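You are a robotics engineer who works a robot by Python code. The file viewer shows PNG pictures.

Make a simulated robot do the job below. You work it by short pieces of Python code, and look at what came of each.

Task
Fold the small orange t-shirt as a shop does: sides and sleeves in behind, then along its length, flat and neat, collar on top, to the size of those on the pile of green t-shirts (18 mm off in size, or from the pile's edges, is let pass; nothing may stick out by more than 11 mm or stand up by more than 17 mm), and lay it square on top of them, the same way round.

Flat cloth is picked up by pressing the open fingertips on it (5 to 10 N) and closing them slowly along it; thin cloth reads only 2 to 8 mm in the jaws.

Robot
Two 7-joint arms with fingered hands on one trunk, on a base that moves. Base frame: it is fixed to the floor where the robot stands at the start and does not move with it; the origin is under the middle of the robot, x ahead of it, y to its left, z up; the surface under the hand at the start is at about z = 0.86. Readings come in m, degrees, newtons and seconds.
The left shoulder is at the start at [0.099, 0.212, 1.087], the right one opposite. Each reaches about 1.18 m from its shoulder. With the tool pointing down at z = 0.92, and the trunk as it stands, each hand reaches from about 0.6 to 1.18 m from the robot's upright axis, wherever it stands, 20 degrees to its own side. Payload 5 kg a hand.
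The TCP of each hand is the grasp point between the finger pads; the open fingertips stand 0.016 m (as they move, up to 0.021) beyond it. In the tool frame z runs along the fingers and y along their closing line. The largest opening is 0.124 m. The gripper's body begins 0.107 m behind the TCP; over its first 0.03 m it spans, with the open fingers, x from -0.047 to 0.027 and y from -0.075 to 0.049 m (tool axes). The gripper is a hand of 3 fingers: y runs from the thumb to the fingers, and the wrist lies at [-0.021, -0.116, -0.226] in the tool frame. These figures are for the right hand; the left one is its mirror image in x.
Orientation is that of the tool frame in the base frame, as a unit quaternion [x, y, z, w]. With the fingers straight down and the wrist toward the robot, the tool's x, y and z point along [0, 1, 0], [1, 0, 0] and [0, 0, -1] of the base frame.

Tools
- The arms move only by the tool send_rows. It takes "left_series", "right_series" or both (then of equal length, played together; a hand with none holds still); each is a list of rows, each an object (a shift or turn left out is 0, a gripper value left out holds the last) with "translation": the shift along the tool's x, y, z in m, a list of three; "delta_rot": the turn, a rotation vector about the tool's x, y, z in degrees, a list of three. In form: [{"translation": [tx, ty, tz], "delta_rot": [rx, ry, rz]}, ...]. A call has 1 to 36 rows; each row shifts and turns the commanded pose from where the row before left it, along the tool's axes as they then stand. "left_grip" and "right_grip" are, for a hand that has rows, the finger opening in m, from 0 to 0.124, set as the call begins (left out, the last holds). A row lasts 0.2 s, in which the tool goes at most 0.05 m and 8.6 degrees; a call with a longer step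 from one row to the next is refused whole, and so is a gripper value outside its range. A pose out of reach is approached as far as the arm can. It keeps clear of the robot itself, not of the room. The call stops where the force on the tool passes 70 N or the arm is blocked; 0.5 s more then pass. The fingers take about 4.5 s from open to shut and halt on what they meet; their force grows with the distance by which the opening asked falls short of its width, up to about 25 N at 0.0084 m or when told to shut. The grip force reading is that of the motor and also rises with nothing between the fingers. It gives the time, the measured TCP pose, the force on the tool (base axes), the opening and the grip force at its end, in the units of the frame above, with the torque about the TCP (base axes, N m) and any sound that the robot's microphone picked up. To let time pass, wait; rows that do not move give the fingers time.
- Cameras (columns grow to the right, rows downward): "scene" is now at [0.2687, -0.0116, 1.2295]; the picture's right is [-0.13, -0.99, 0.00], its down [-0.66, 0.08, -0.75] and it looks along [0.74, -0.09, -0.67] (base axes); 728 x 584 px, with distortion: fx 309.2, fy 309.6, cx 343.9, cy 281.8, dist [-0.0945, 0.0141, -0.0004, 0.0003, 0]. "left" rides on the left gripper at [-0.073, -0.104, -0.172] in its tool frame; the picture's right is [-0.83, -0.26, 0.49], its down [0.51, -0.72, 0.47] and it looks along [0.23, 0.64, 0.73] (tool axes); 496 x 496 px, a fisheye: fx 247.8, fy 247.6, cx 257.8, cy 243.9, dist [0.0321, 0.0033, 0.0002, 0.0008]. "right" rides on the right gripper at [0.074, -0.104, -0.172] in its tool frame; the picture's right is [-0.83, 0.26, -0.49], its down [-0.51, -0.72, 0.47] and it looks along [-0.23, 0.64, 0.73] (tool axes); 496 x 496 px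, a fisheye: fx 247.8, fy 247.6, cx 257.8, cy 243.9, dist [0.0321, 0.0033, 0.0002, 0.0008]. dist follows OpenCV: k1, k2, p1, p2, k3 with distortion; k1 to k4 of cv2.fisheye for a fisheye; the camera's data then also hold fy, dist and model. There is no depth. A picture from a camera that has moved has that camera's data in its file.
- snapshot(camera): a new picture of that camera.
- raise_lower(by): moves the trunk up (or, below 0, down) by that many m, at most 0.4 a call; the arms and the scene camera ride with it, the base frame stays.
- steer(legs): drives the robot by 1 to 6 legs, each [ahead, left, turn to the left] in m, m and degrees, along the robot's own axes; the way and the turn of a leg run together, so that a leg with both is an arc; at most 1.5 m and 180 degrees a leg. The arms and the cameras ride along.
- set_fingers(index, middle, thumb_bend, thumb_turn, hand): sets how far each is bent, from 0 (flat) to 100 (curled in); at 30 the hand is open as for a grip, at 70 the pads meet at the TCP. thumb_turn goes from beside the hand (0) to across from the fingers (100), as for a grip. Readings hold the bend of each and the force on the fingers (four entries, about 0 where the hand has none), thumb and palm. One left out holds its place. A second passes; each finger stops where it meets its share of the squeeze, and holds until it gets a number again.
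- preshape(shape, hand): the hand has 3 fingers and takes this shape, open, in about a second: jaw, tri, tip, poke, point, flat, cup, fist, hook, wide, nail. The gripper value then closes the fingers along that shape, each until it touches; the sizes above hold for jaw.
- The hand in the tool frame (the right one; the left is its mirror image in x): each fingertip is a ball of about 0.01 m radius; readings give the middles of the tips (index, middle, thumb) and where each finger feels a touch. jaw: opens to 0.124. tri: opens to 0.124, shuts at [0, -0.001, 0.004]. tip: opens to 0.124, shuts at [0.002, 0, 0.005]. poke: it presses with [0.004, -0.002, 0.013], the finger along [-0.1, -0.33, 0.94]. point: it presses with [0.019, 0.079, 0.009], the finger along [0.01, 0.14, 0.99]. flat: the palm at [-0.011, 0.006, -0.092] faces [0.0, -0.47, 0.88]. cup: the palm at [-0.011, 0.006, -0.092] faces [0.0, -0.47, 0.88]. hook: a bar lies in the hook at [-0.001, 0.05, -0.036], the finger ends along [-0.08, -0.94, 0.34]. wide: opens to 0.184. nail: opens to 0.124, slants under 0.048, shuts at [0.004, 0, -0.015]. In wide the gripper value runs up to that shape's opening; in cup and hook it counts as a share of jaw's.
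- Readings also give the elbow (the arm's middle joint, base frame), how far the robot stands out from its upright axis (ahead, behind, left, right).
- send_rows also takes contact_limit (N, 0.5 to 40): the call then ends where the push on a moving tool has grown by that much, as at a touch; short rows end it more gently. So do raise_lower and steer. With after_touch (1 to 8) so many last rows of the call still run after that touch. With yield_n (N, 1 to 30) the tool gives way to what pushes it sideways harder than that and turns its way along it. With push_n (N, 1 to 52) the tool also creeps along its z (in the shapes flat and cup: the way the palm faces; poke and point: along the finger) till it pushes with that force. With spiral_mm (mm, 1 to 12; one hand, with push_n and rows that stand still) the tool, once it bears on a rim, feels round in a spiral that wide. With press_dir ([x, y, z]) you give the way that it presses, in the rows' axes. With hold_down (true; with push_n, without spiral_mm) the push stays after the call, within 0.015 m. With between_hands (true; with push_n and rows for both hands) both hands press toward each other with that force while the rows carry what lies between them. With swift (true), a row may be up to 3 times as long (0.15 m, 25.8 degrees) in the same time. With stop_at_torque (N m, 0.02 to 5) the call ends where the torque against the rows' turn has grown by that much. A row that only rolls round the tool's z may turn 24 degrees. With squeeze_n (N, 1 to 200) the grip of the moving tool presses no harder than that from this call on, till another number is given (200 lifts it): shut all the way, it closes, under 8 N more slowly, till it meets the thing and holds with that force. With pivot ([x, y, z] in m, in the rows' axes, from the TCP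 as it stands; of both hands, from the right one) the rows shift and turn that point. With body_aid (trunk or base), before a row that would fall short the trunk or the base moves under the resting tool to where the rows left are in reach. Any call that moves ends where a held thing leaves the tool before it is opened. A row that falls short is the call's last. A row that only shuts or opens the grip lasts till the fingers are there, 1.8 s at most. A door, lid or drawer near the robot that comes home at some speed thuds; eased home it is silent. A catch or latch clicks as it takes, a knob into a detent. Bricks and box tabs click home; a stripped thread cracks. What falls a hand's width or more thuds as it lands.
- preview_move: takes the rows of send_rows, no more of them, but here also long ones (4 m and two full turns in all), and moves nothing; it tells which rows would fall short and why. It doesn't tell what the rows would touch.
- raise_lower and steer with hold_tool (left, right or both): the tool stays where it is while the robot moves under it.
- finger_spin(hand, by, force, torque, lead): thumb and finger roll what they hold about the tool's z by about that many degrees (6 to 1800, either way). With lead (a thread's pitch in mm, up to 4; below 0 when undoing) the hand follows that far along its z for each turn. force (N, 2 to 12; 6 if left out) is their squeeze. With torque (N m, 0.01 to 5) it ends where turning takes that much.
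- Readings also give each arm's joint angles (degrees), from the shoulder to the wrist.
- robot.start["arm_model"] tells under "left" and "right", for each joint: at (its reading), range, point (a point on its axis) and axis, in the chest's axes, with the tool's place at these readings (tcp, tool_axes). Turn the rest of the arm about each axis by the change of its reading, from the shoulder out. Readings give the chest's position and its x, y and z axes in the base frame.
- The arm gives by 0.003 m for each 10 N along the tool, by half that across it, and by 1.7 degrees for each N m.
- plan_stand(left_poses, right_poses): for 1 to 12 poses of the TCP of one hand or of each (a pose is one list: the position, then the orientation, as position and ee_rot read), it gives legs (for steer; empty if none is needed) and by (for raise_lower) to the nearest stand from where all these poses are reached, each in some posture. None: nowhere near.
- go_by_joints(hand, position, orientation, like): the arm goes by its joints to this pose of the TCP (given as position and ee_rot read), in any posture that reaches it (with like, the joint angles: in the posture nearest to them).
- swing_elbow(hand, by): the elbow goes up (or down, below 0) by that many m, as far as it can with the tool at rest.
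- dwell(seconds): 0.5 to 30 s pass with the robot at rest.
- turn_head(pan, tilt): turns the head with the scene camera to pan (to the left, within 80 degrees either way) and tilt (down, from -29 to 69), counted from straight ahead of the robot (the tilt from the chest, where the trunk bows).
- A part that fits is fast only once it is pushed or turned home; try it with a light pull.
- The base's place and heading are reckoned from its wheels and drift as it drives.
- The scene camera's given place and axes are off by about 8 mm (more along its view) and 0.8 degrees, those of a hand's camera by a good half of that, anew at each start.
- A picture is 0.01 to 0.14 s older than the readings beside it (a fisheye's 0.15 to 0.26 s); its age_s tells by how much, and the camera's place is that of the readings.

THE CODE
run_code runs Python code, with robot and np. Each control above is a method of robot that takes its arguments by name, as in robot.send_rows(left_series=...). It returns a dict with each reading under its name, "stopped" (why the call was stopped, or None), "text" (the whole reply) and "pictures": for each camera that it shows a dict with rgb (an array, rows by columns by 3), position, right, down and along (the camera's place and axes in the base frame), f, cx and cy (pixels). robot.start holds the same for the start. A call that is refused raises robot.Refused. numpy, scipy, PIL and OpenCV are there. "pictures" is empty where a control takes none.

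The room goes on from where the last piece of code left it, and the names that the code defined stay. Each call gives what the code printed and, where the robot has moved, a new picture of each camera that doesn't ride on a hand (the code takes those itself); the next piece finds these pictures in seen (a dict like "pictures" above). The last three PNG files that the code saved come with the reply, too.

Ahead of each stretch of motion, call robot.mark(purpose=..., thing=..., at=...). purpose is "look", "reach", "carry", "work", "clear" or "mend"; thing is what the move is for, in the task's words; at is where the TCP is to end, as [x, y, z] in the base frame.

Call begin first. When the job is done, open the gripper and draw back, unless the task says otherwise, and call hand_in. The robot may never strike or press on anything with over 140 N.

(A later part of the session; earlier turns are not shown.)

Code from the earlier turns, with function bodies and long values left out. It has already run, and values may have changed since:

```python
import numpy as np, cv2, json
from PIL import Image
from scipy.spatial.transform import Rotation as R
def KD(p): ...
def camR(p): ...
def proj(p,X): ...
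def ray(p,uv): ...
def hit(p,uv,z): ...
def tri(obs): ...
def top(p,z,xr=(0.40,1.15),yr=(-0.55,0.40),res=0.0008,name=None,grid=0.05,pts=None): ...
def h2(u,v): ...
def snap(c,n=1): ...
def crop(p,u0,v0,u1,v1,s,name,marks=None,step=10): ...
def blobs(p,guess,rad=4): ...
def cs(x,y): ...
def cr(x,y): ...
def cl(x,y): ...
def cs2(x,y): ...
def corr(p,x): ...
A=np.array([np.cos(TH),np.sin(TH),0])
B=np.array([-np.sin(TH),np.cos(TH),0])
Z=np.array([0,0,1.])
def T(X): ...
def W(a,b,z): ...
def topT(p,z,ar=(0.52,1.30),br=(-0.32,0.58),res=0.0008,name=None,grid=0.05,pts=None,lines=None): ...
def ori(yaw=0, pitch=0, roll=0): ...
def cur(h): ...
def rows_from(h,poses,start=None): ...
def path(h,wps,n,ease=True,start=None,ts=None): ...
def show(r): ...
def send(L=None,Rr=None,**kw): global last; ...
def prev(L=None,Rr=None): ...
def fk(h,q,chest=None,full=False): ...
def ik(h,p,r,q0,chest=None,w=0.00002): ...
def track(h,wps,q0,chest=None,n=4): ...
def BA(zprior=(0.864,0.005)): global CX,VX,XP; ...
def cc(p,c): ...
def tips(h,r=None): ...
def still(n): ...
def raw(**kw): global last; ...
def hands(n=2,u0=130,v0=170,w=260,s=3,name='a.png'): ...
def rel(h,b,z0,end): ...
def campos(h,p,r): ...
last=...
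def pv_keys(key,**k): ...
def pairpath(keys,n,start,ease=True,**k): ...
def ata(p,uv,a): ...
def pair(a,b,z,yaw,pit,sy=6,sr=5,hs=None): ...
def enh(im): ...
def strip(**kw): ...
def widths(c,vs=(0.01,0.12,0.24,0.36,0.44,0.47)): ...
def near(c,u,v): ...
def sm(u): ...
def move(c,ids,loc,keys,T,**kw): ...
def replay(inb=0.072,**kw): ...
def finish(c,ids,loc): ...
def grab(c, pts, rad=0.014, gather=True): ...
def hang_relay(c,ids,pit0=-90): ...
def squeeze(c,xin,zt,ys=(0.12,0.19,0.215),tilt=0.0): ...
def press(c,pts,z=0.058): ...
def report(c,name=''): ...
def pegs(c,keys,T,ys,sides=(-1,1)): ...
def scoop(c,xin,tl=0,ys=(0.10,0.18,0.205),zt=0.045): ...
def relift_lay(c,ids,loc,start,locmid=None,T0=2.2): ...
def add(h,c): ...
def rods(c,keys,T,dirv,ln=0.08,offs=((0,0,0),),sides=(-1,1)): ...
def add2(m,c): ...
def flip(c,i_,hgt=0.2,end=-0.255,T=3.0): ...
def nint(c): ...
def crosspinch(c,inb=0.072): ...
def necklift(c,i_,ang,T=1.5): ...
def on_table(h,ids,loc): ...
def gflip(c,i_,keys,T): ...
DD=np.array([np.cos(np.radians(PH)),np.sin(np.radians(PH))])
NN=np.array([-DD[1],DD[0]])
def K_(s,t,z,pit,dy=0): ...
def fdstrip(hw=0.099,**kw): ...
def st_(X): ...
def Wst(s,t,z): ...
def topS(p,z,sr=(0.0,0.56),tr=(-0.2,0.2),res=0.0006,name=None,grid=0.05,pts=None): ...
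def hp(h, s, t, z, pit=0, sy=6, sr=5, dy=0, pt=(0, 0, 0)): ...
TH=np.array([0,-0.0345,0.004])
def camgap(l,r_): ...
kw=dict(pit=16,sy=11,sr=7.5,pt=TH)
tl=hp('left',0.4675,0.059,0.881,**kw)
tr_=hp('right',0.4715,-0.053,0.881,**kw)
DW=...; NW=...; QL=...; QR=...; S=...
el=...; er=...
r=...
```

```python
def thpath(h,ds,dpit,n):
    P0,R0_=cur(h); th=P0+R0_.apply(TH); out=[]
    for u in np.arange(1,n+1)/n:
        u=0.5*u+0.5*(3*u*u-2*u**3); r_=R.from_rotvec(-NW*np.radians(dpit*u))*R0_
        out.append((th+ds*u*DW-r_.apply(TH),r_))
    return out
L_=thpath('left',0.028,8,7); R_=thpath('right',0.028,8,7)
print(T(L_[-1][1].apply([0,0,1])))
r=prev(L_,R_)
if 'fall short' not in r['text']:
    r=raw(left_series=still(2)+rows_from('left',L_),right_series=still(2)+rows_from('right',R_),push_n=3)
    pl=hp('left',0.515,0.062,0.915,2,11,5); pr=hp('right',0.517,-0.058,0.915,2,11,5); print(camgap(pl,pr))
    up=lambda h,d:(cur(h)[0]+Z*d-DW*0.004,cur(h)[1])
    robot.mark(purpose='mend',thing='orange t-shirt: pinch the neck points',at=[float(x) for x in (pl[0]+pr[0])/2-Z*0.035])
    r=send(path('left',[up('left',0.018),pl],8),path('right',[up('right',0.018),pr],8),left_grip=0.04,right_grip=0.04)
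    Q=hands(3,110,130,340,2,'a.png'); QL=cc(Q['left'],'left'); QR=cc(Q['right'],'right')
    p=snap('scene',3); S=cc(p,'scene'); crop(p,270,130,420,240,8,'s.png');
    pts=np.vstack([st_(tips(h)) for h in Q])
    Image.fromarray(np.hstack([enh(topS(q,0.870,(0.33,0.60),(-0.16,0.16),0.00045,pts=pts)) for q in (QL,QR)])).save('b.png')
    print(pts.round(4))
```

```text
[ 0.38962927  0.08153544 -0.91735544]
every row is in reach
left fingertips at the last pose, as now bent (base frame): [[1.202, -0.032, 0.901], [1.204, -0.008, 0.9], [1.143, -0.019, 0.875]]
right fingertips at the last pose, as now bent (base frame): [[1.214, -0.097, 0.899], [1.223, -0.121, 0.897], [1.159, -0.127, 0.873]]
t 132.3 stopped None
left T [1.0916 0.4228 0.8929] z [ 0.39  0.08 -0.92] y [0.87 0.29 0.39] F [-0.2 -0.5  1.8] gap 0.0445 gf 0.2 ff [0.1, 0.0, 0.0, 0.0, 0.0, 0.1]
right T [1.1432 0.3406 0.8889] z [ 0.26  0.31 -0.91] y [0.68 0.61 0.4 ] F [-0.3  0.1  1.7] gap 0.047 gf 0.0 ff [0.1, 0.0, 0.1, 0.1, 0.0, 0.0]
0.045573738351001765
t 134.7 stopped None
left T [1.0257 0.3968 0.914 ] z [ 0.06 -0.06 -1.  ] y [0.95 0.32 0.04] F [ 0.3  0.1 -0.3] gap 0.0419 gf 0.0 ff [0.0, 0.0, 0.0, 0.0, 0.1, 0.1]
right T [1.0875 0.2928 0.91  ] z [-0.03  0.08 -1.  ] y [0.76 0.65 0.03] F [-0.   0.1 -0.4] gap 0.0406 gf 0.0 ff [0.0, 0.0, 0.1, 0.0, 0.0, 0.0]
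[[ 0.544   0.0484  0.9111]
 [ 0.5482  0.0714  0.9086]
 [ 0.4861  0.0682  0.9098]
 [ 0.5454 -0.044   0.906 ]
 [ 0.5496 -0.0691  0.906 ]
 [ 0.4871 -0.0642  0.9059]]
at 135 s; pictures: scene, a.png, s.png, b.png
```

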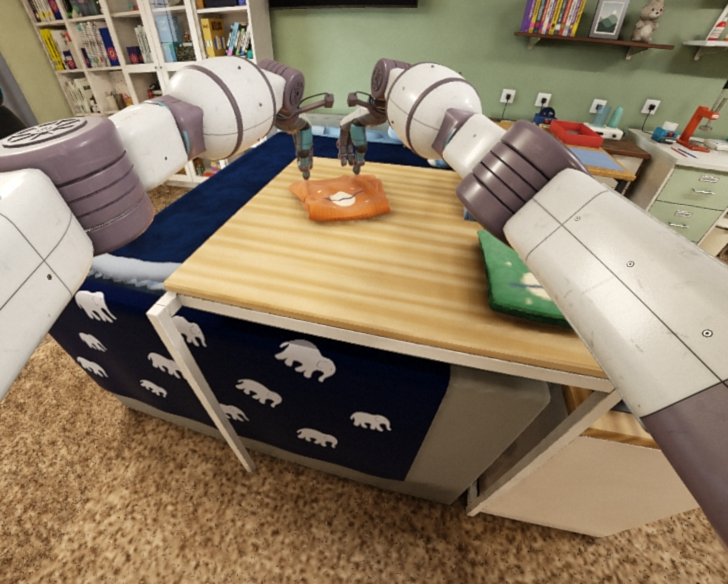

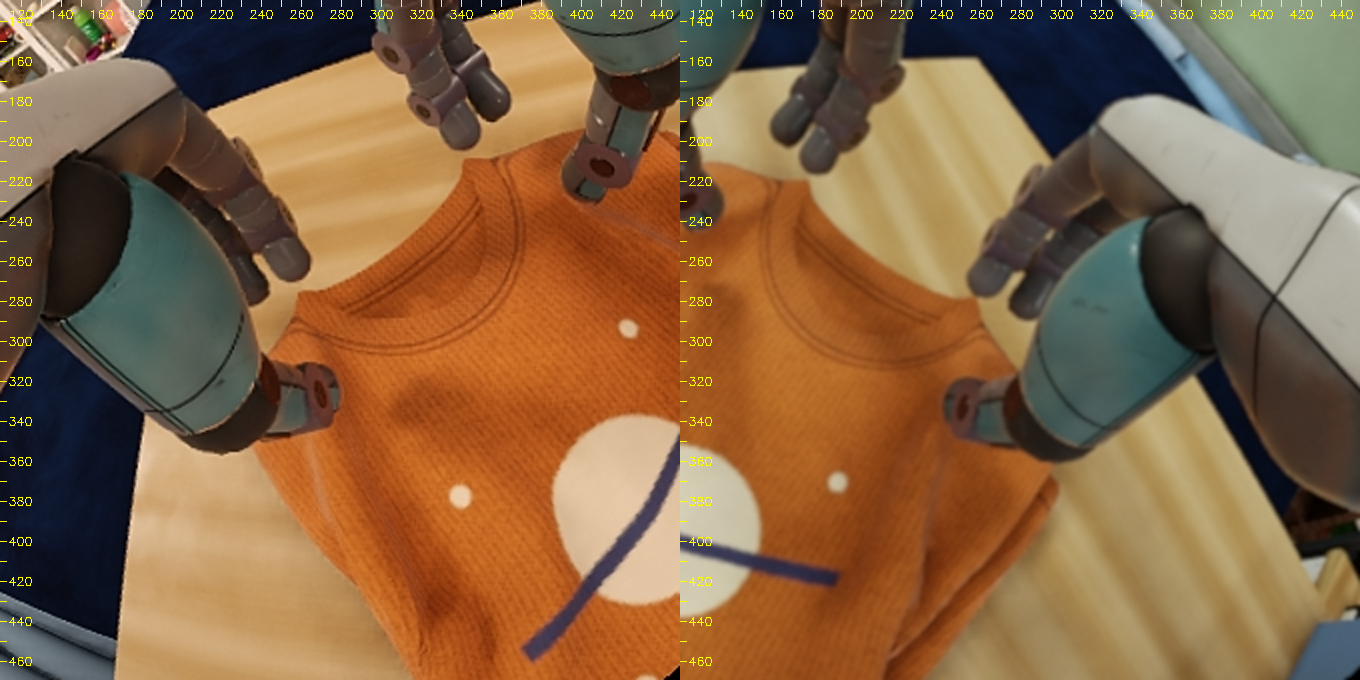

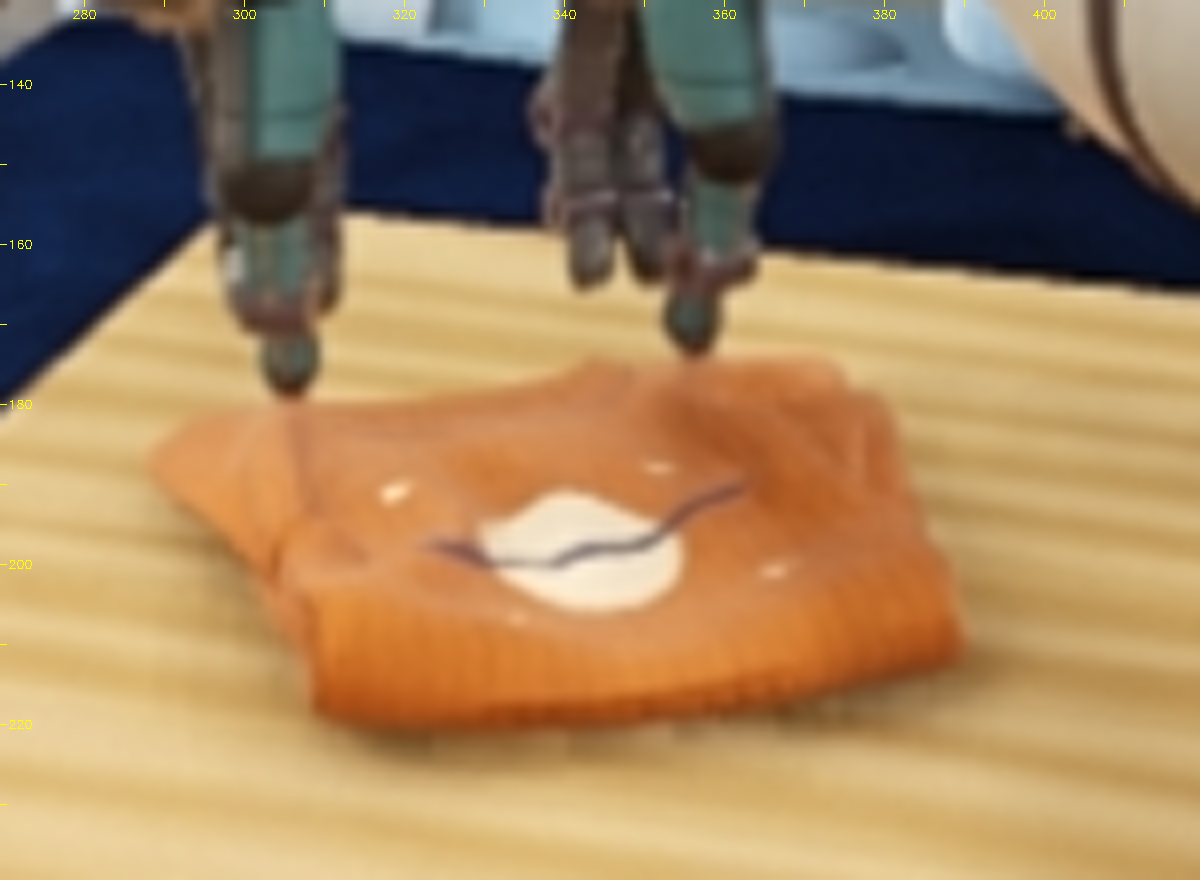

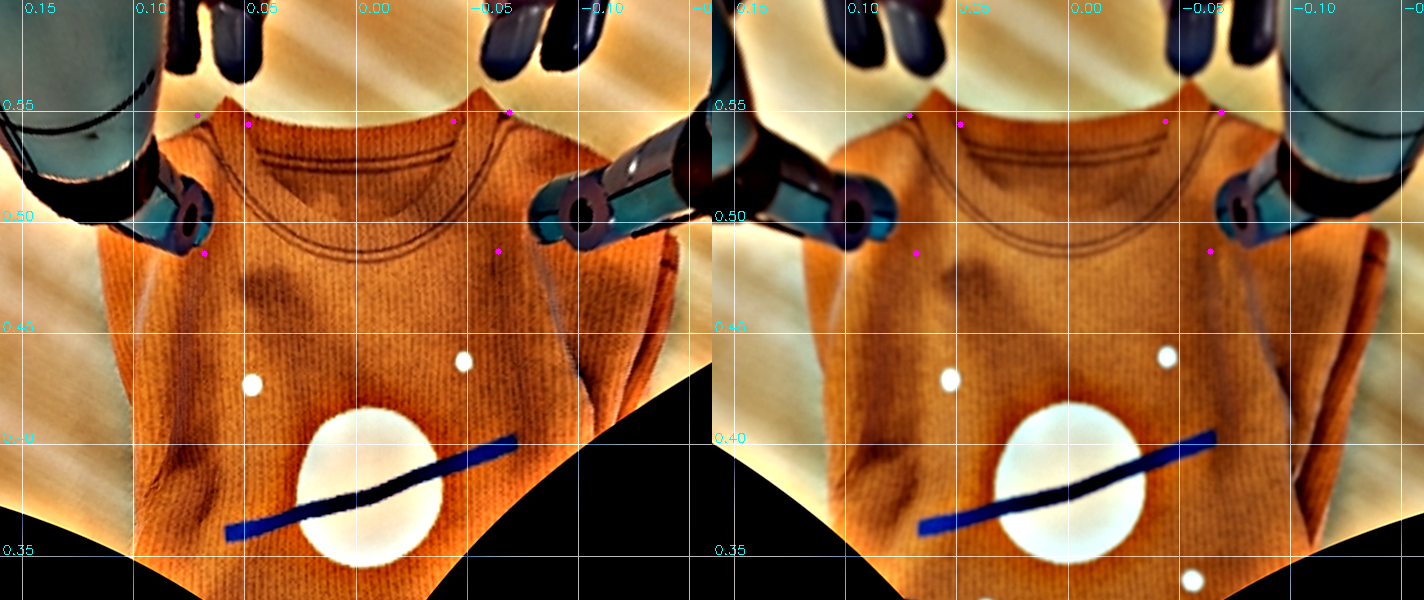

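```python
pl=hp('left',0.5185,0.061,0.886,1.5,11,5); pr=hp('right',0.5205,-0.057,0.886,1.5,11,5); print(camgap(pl,pr))
r=prev([pl,(pl[0]-Z*0.01,pl[1])],[pr,(pr[0]-Z*0.01,pr[1])])
if 'fall short' not in r['text']:
    r=send(path('left',[pl],5),path('right',[pr],5),left_grip=0.033,right_grip=0.033)
    r=raw(left_series=still(6),right_series=still(6),push_n=7)
    Q0=hands(1,150,150,260,3,'b.png')
    r=raw(left_series=still(10),right_series=still(10),push_n=7,left_grip=0.0,right_grip=0.0)
    Q=hands(3,150,150,260,3,'a.png')
    p=snap('scene',3); crop(p,270,130,420,240,8,'s.png');
```

```text
0.043583017211785056
every row is in reach
left fingertips at the last pose, as now bent (base frame): [[1.132, -0.031, 0.873], [1.133, -0.007, 0.87], [1.071, -0.02, 0.872]]
right fingertips at the last pose, as now bent (base frame): [[1.146, -0.119, 0.869], [1.154, -0.142, 0.868], [1.091, -0.146, 0.868]]
t 136.3 stopped None
left T [1.0283 0.397  0.8862] z [ 0.05 -0.07 -1.  ] y [0.95 0.32 0.03] F [-0.6 -0.3  0.6] gap 0.0326 gf 4.3 ff [0.1, 0.0, 0.1, 0.0, 0.0, 0.0]
right T [1.0886 0.2967 0.8823] z [-0.03  0.08 -1.  ] y [0.76 0.65 0.03] F [0.1 0.2 0.1] gap 0.0317 gf 0.2 ff [0.1, 0.1, 0.0, 0.0, 0.0, 0.0]
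t 138.1 stopped None
left T [1.0276 0.3962 0.8834] z [ 0.05 -0.07 -1.  ] y [0.95 0.32 0.03] F [0.6 0.6 5.9] gap 0.0269 gf 0.1 ff [0.0, 0.0, 0.1, 0.0, 0.0, 0.0]
right T [1.0877 0.2963 0.8799] z [-0.04  0.08 -1.  ] y [0.76 0.65 0.02] F [ 1.  -0.3  6.2] gap 0.0336 gf 0.0 ff [0.0, 0.0, 0.1, 0.0, 0.0, 0.1]
t 141.9 stopped None
left T [1.0281 0.3961 0.8795] z [ 0.06 -0.07 -1.  ] y [0.95 0.32 0.03] F [ 0.6 -0.2  7. ] gap 0.0045 gf 24.8 ff [0.0, 0.0, 0.0, 0.0, 0.0, 0.1]
right T [1.0874 0.2968 0.8771] z [-0.03  0.08 -1.  ] y [0.76 0.65 0.02] F [-1.5 -0.7  7. ] gap 0.0 gf 24.7 ff [0.0, 0.1, 0.0, 0.0, 0.1, 0.1]
at 142 s; pictures: scene, b.png, a.png, s.png
```

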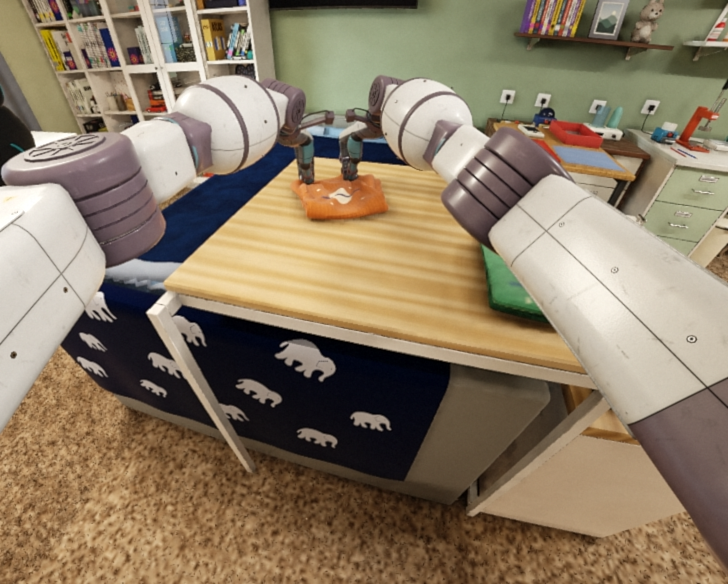

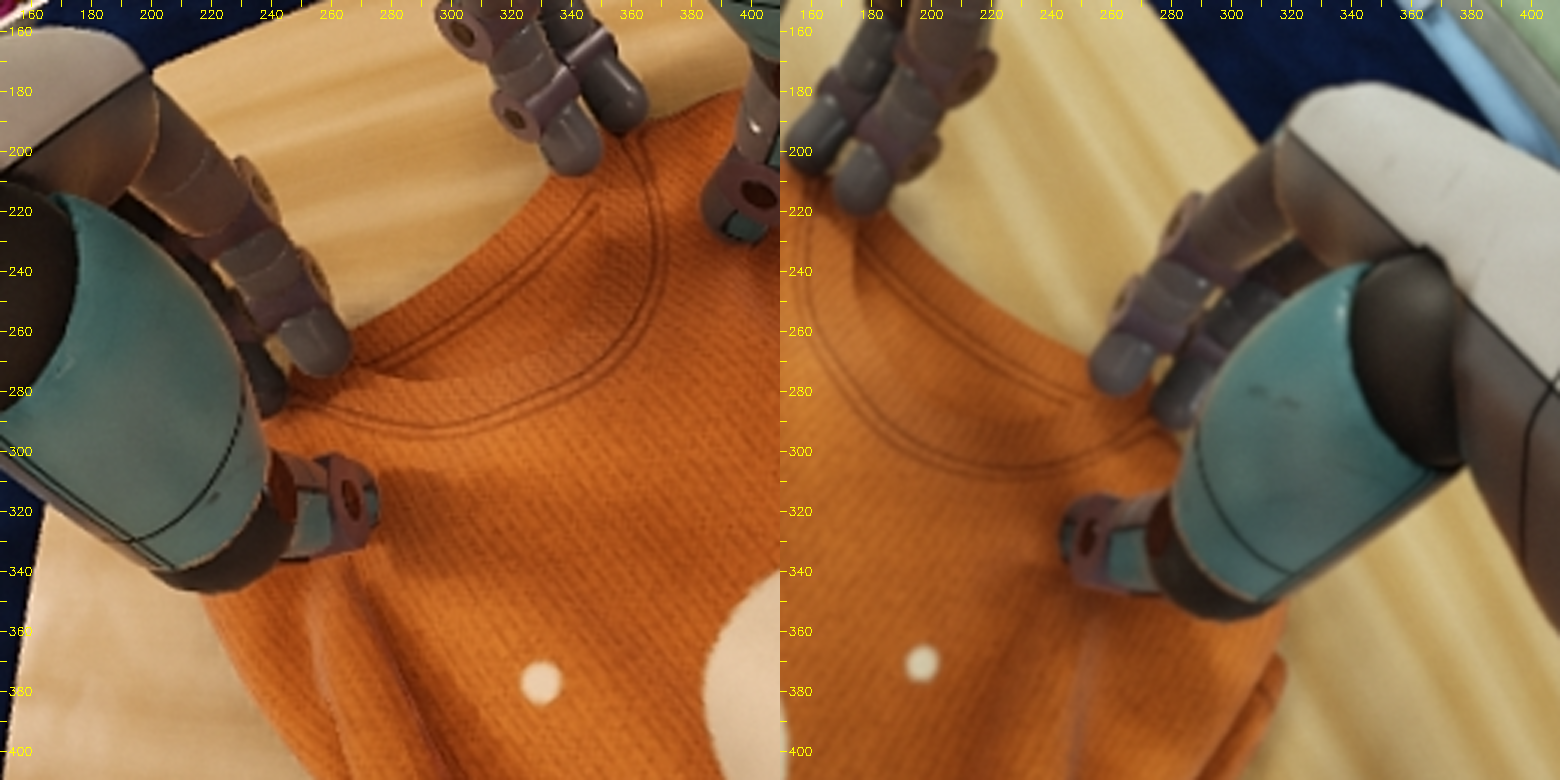

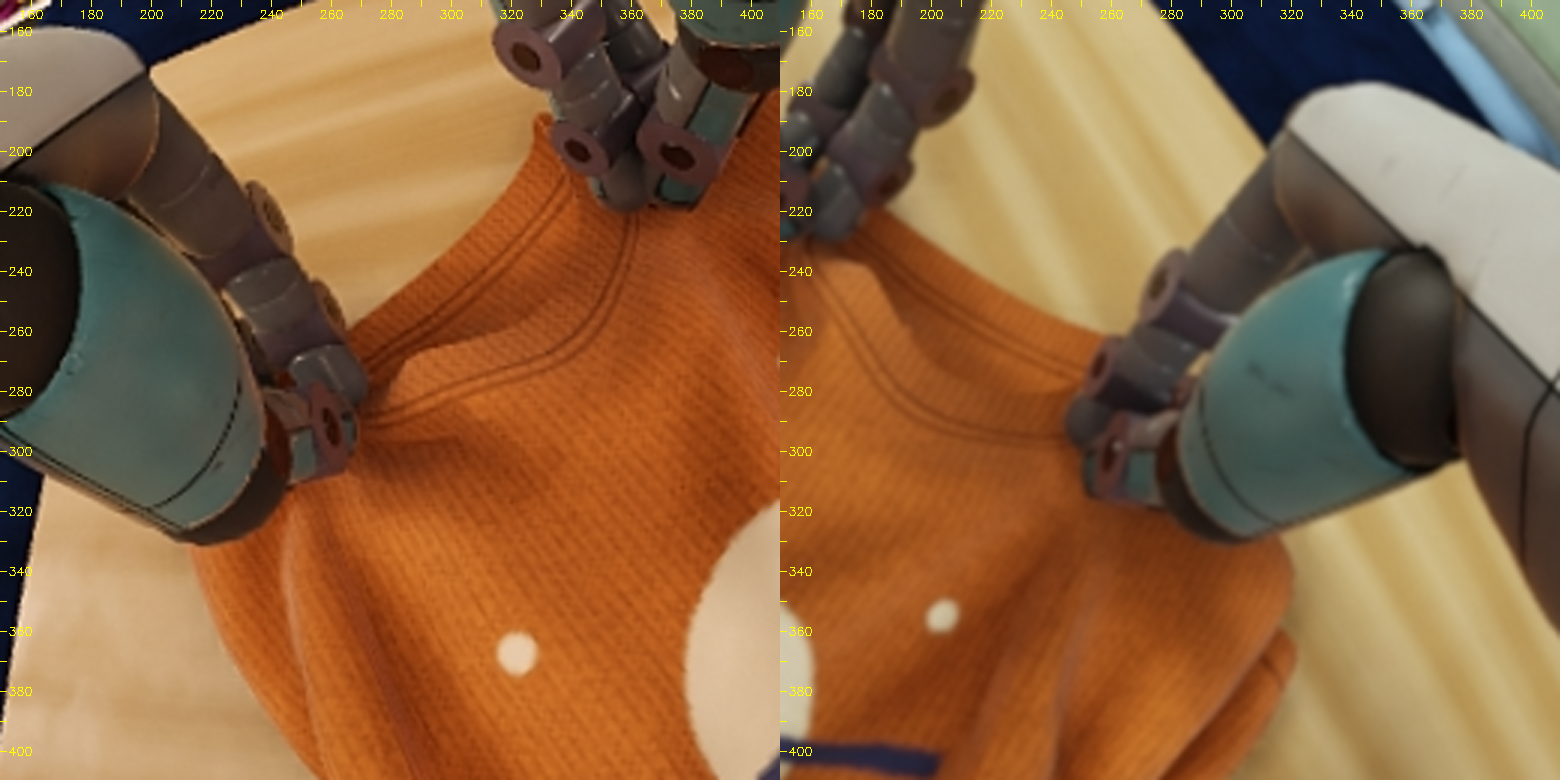

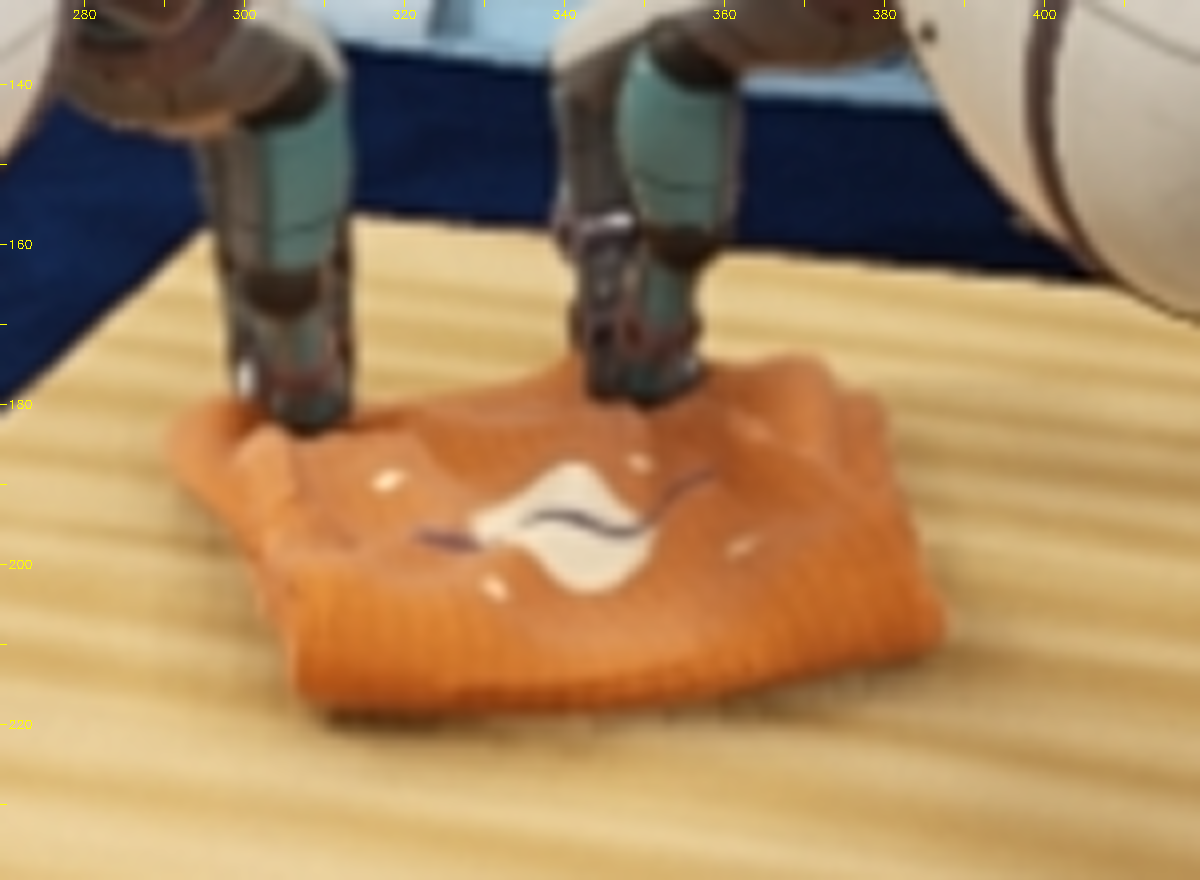

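```python
Image.fromarray(np.hstack([crop(Q['right'],90,160,220,290,6,None),crop(Q['left'],310,140,440,270,6,None)])).save('a.png')
QL=cc(Q['left'],'left'); QR=cc(Q['right'],'right'); pts=np.vstack([st_(tips(h)) for h in Q]); print(pts.round(4))
Image.fromarray(np.hstack([enh(topS(q,0.870,(0.33,0.60),(-0.16,0.16),0.00045,pts=pts)) for q in (QL,QR)])).save('b.png')
print(last['text'])
```

```text
[[ 0.5257  0.05    0.8767]
 [ 0.5297  0.073   0.8751]
 [ 0.5161  0.06    0.8791]
 [ 0.5224 -0.0454  0.8731]
 [ 0.5207 -0.0711  0.8738]
 [ 0.5143 -0.0575  0.8737]]
time: 141.9
left_position: [1.1016, -0.0217, 0.8795]
left_ee_rot: [0.727, 0.685, -0.018, 0.041]
left_contact_force: [0.5, -0.4, 7.0]
left_mean force: [1.02, -0.12, 7.1]
left_wrist_torque: [0.06, -0.14, 0.03]
left_finger_gap: 0.0045
left_grip_force: 24.8
left_shape: jaw
left_bend: [70.0, 70.0, 71.0, 100.0]
left_finger forces: [0.0, 0.0, 0.0, 0.0, 0.0, 0.1]
left_fingertips: [[-0.0084, 0.0098, 0.0038], [0.015, 0.0092, 0.0035], [-0.0007, -0.0015, 0.0004]]
left_joint angles: [126.5, 3.7, -88.7, 32.6, 74.1, -54.5, 31.7]
left_elbow: [0.579, 0.2069, 1.0899]
right_position: [1.1189, -0.1361, 0.8771]
right_ee_rot: [0.583, 0.812, 0.034, -0.026]
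right_contact_force: [-1.7, -0.1, 7.0]
right_mean force: [-1.47, -0.24, 6.25]
right_wrist_torque: [-0.04, 0.12, 0.0]
right_finger_gap: 0.0
right_grip_force: 24.7
right_shape: jaw
right_bend: [70.0, 72.0, 70.0, 100.0]
right_finger forces: [0.0, 0.1, 0.0, 0.0, 0.1, 0.1]
right_fingertips: [[0.0088, 0.0048, 0.0049], [-0.016, -0.0017, 0.002], [-0.0015, -0.0054, 0.0032]]
right_joint angles: [121.5, 7.6, -55.2, 19.1, 67.9, -59.2, -11.6]
right_elbow: [0.577, -0.2461, 1.0682]
left joints allow a turn about the tool's z of: [20.0, -30.0]
right joints allow a turn about the tool's z of: [50.0, 0.0]
trunk travel left (down, up): [-0.275, 0.288]
robot x, y, heading: [-0.0033, -0.0008, -0.0]
stands out: [1.18, 0.3, 0.29, 0.34]
chest position: [0.0811, 0.0001, 1.0983]
chest axes: [[0.8085, 0.0, -0.5885], [0.0, 1.0, -0.0001], [0.5885, 0.0001, 0.8085]]
head pan, tilt: [-7.3, 41.8]
at 142 s; pictures: a.png, b.png
```

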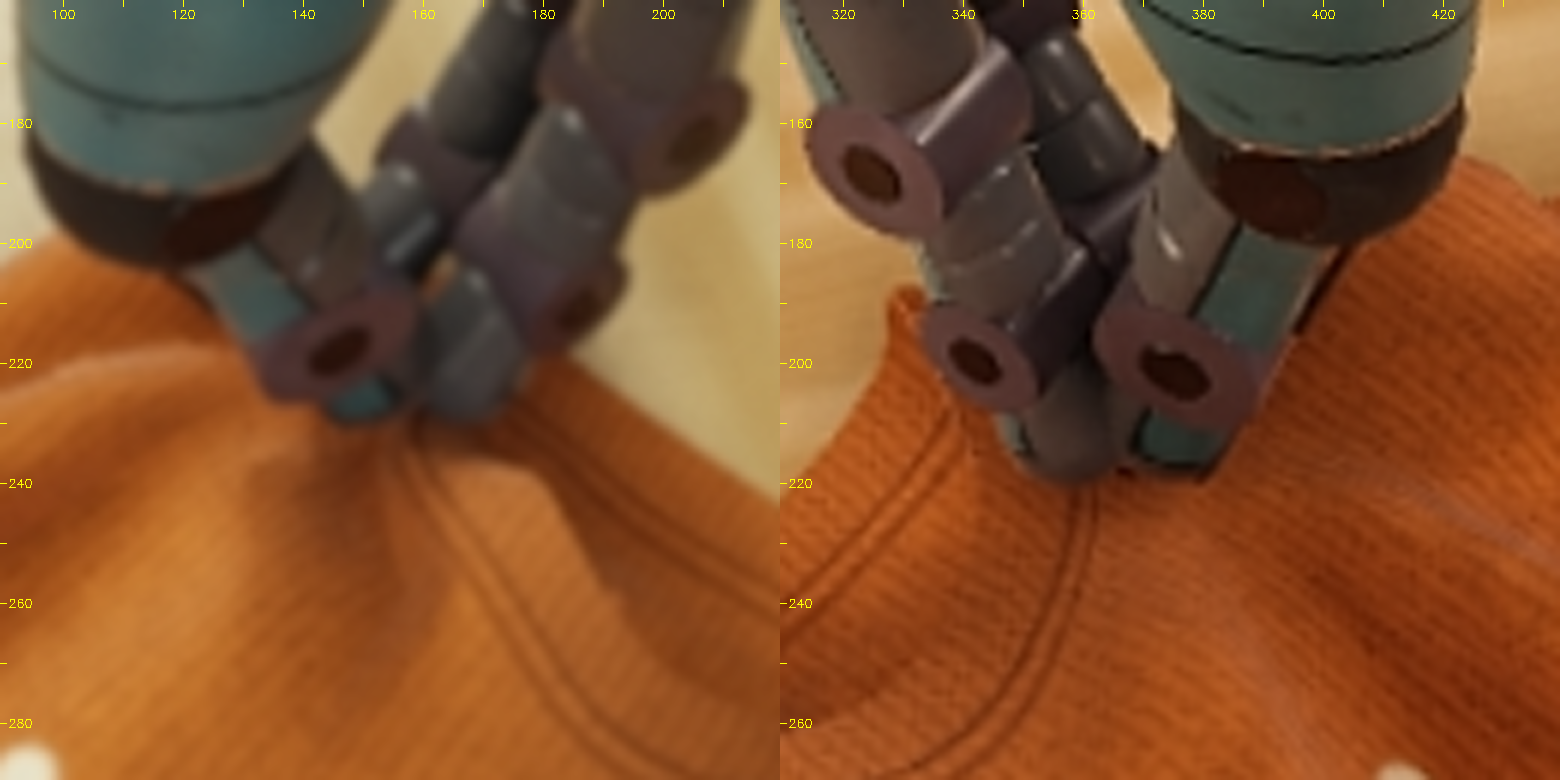

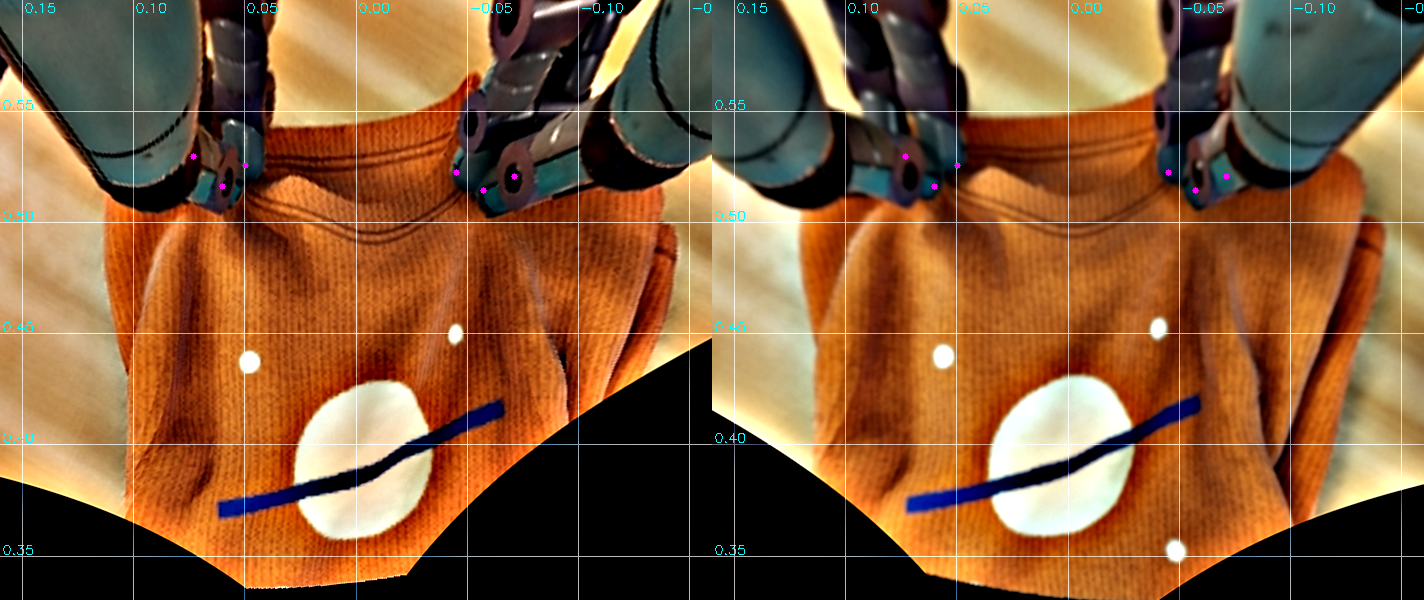

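```python
robot.mark(purpose='mend',thing='orange t-shirt: turn the collar half open',at=[float(x) for x in Wst(0.51,0,0.91)])
up=lambda h,d,ds=0:(cur(h)[0]+Z*d+DW*ds,cur(h)[1])
r=send(path('left',[up('left',0.032,-0.008)],6),path('right',[up('right',0.032,-0.008)],6))
def look(u0=150,v0=150,w=260,s=3,sc=(270,130,420,240,8),ts=None,z=0.87):
    global Q,QL,QR,p,S
    Q=hands(3,u0,v0,w,s,'a.png'); QL=cc(Q['left'],'left'); QR=cc(Q['right'],'right')
    p=snap('scene',3); S=cc(p,'scene'); crop(p,*sc,'s.png')
    if ts is not None:
        pts=np.vstack([st_(tips(h)) for h in Q])
        Image.fromarray(np.hstack([enh(topS(q,z,*ts,pts=pts)) for q in (QL,QR)])).save('b.png')
look(110,130,340,2)
```

```text
t 143.7 stopped None
left T [1.0227 0.3921 0.9064] z [ 0.05 -0.07 -1.  ] y [0.95 0.32 0.03] F [-0.3  0.1 -0.4] gap 0.0042 gf 25.1 ff [0.0, 0.1, 0.0, 0.1, 0.0, 0.0]
right T [1.082  0.2938 0.9029] z [-0.03  0.08 -1.  ] y [0.76 0.65 0.02] F [ 0.1  0.5 -0.6] gap 0.0 gf 4.1 ff [0.0, 0.0, 0.0, 0.1, 0.0, 0.0]
at 144 s; pictures: scene, a.png, s.png
```

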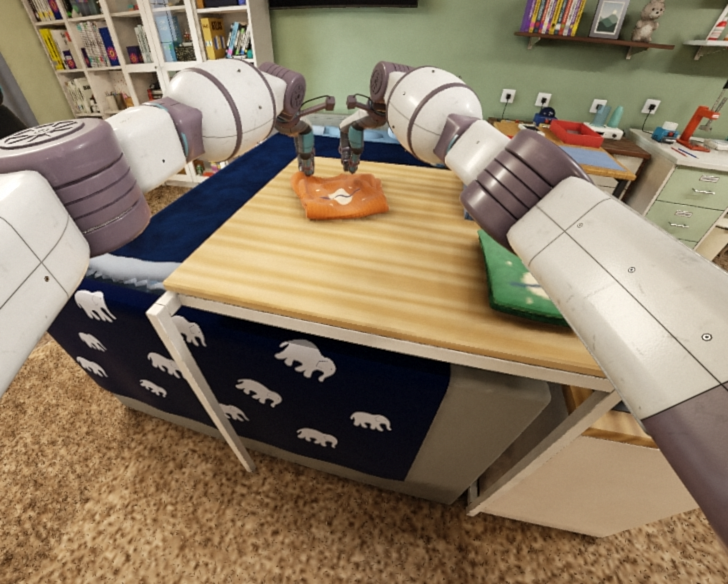

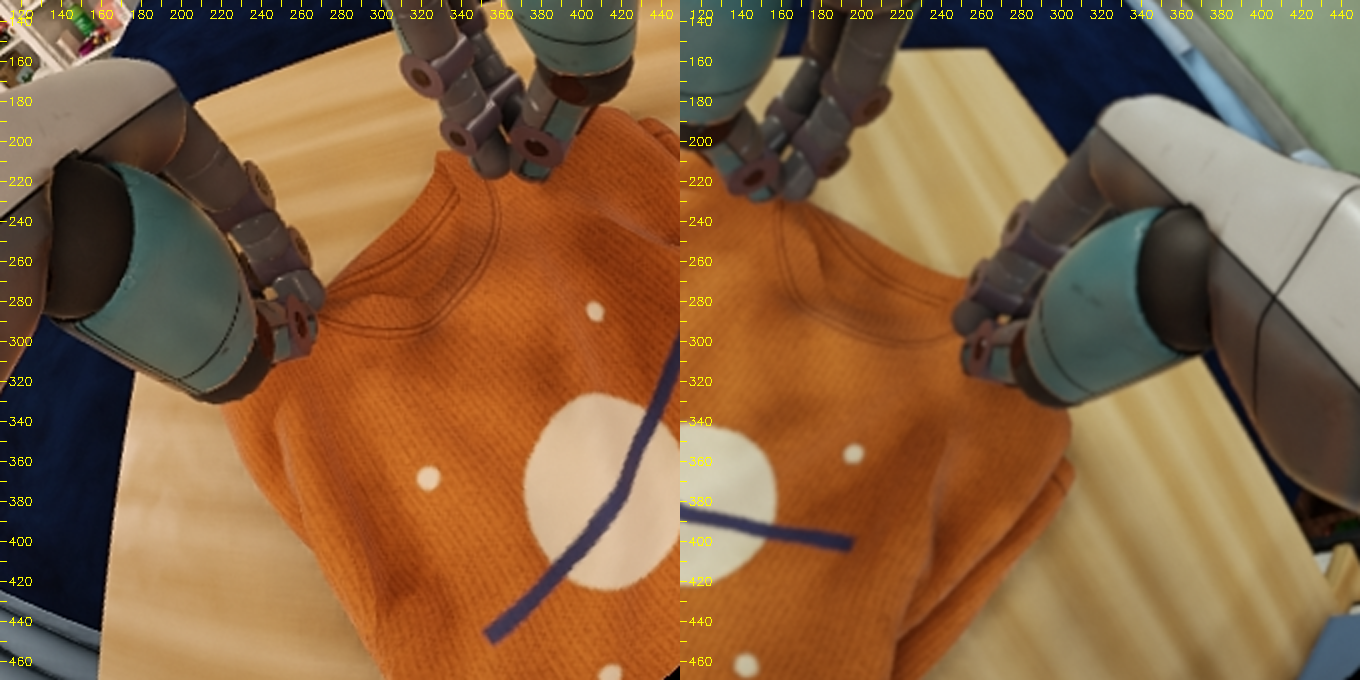

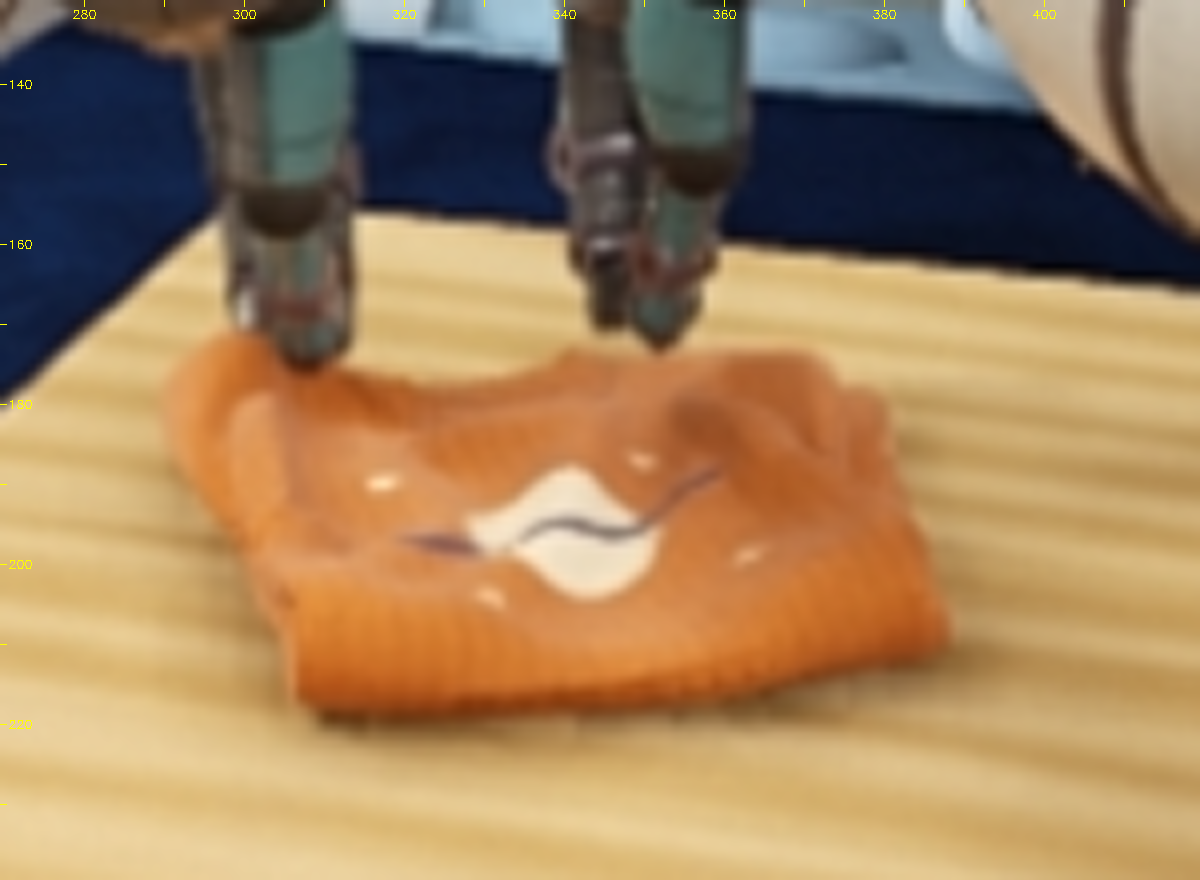

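```python
pts=np.vstack([st_(tips(h)) for h in Q]); print(pts.round(4), last['right_fingertips'], last['left_fingertips'])
Q5={c:snap(c,6) for c in ('left','right')}; QL=cc(Q5['left'],'left'); QR=cc(Q5['right'],'right')
Image.fromarray(np.hstack([enh(topS(q,0.870,(0.40,0.60),(-0.16,0.06),0.0003,grid=0.02)) for q in (QL,QR)])).save('b.png')
```

```text
[[ 0.5189  0.0491  0.9036]
 [ 0.5229  0.0722  0.9019]
 [ 0.5093  0.0592  0.906 ]
 [ 0.5188 -0.0462  0.8992]
 [ 0.521  -0.0695  0.8971]
 [ 0.5063 -0.058   0.9   ]] [[0.0074, 0.0071, 0.0045], [-0.016, 0.0048, 0.0046], [-0.0017, -0.0073, 0.0026]] [[-0.0084, 0.0098, 0.0038], [0.015, 0.0092, 0.0035], [-0.0007, -0.0015, 0.0004]]
at 144 s; pictures: b.png
```

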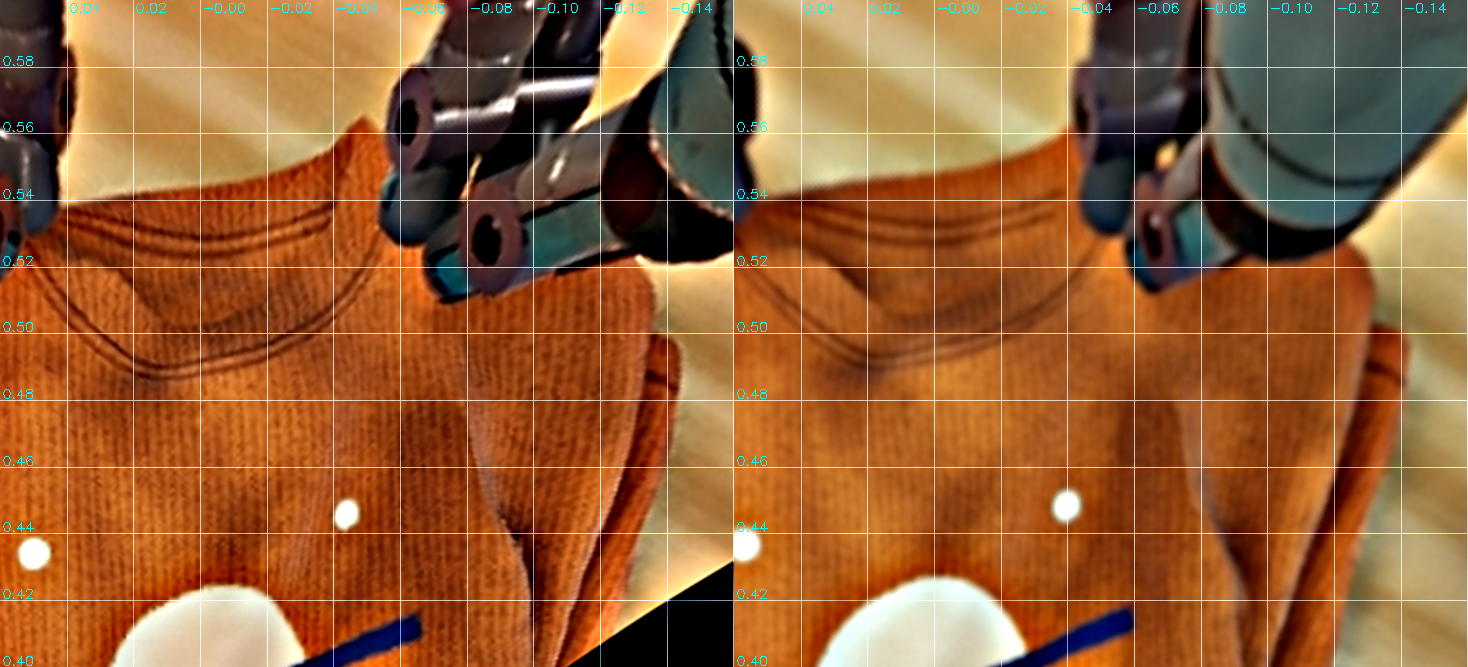

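```python
sl=st_(cur('left')[0]); print(sl)
pl=hp('left',sl[0],sl[1],sl[2],1.5,11,13)
pr0=hp('right',0.513,-0.050,0.909,-1,6,3); pr=hp('right',0.5125,-0.049,0.888,-1,6,3); print(camgap(pl,pr))
r=prev([pl,pl,pl],[pr0,pr,(pr[0]-Z*0.012,pr[1])])
if 'fall short' not in r['text']:
    robot.mark(purpose='mend',thing='orange t-shirt: pinch the right neck point again',at=[float(x) for x in pr[0]])
    r=send(path('left',[pl],5)+[pl]*4,path('right',[pr0],5)+path('right',[pr],4,start=pr0),right_grip=0.042)
    r=raw(right_series=still(7),push_n=8)
    Q0=hands(1,170,150,260,3,'b.png'); print(st_(tips('right')).round(4))
    r=raw(right_series=still(12),push_n=8,right_grip=0.0)
    look(170,150,260,3); print(last['right_fingertips'])
```

```text
[0.51091764 0.05959579 0.9064    ]
0.05073715865863508
every row is in reach
left fingertips at the last pose, as now bent (base frame): [[1.104, -0.033, 0.904], [1.105, -0.01, 0.899], [1.093, -0.024, 0.906]]
right fingertips at the last pose, as now bent (base frame): [[1.116, -0.12, 0.867], [1.12, -0.145, 0.867], [1.105, -0.133, 0.869]]
t 146.4 stopped None
left T [1.0224 0.3924 0.9062] z [ 0.1  -0.2  -0.97] y [0.95 0.33 0.03] F [-0.1 -0.4 -0.1] gap 0.0042 gf 24.8 ff [0.1, 0.0, 0.0, 0.0, 0.0, 0.0]
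right T [1.0783 0.2983 0.8838] z [-0.04  0.04 -1.  ] y [ 0.81  0.59 -0.01] F [ 0.   0.  -0.4] gap 0.04 gf 0.1 ff [0.0, 0.1, 0.0, 0.1, 0.0, 0.0]
t 148.2 stopped None
left T [1.0218 0.3923 0.907 ] z [ 0.1  -0.2  -0.97] y [0.95 0.33 0.03] F [ 0.1  0.2 -0.3] gap 0.0042 gf 25.1 ff [0.1, 0.1, 0.0, 0.0, 0.0, 0.0]
right T [1.0772 0.2983 0.8784] z [-0.04  0.04 -1.  ] y [ 0.81  0.59 -0.01] F [ 0.6 -0.6  7.5] gap 0.0429 gf 0.1 ff [0.1, 0.0, 0.0, 0.0, 0.0, 0.0]
[[ 0.5413 -0.0376  0.8731]
 [ 0.5445 -0.0611  0.8735]
 [ 0.4808 -0.0516  0.8758]]
t 153.1 stopped None
left T [1.0215 0.3917 0.9078] z [ 0.1  -0.2  -0.97] y [0.94 0.33 0.03] F [ 0.3  0.  -0.4] gap 0.0042 gf 24.6 ff [0.1, 0.0, 0.0, 0.0, 0.0, 0.0]
right T [1.0766 0.2985 0.878 ] z [-0.04  0.03 -1.  ] y [ 0.81  0.59 -0.02] F [-1.3 -1.2  9. ] gap 0.0 gf 25.1 ff [0.1, 0.1, 0.0, 0.0, 0.0, 0.0]
[[0.0078, 0.0, 0.0041], [-0.0154, -0.002, 0.0024], [0.0002, -0.0178, 0.0034]]
at 153 s; pictures: scene, b.png, a.png, s.png
```

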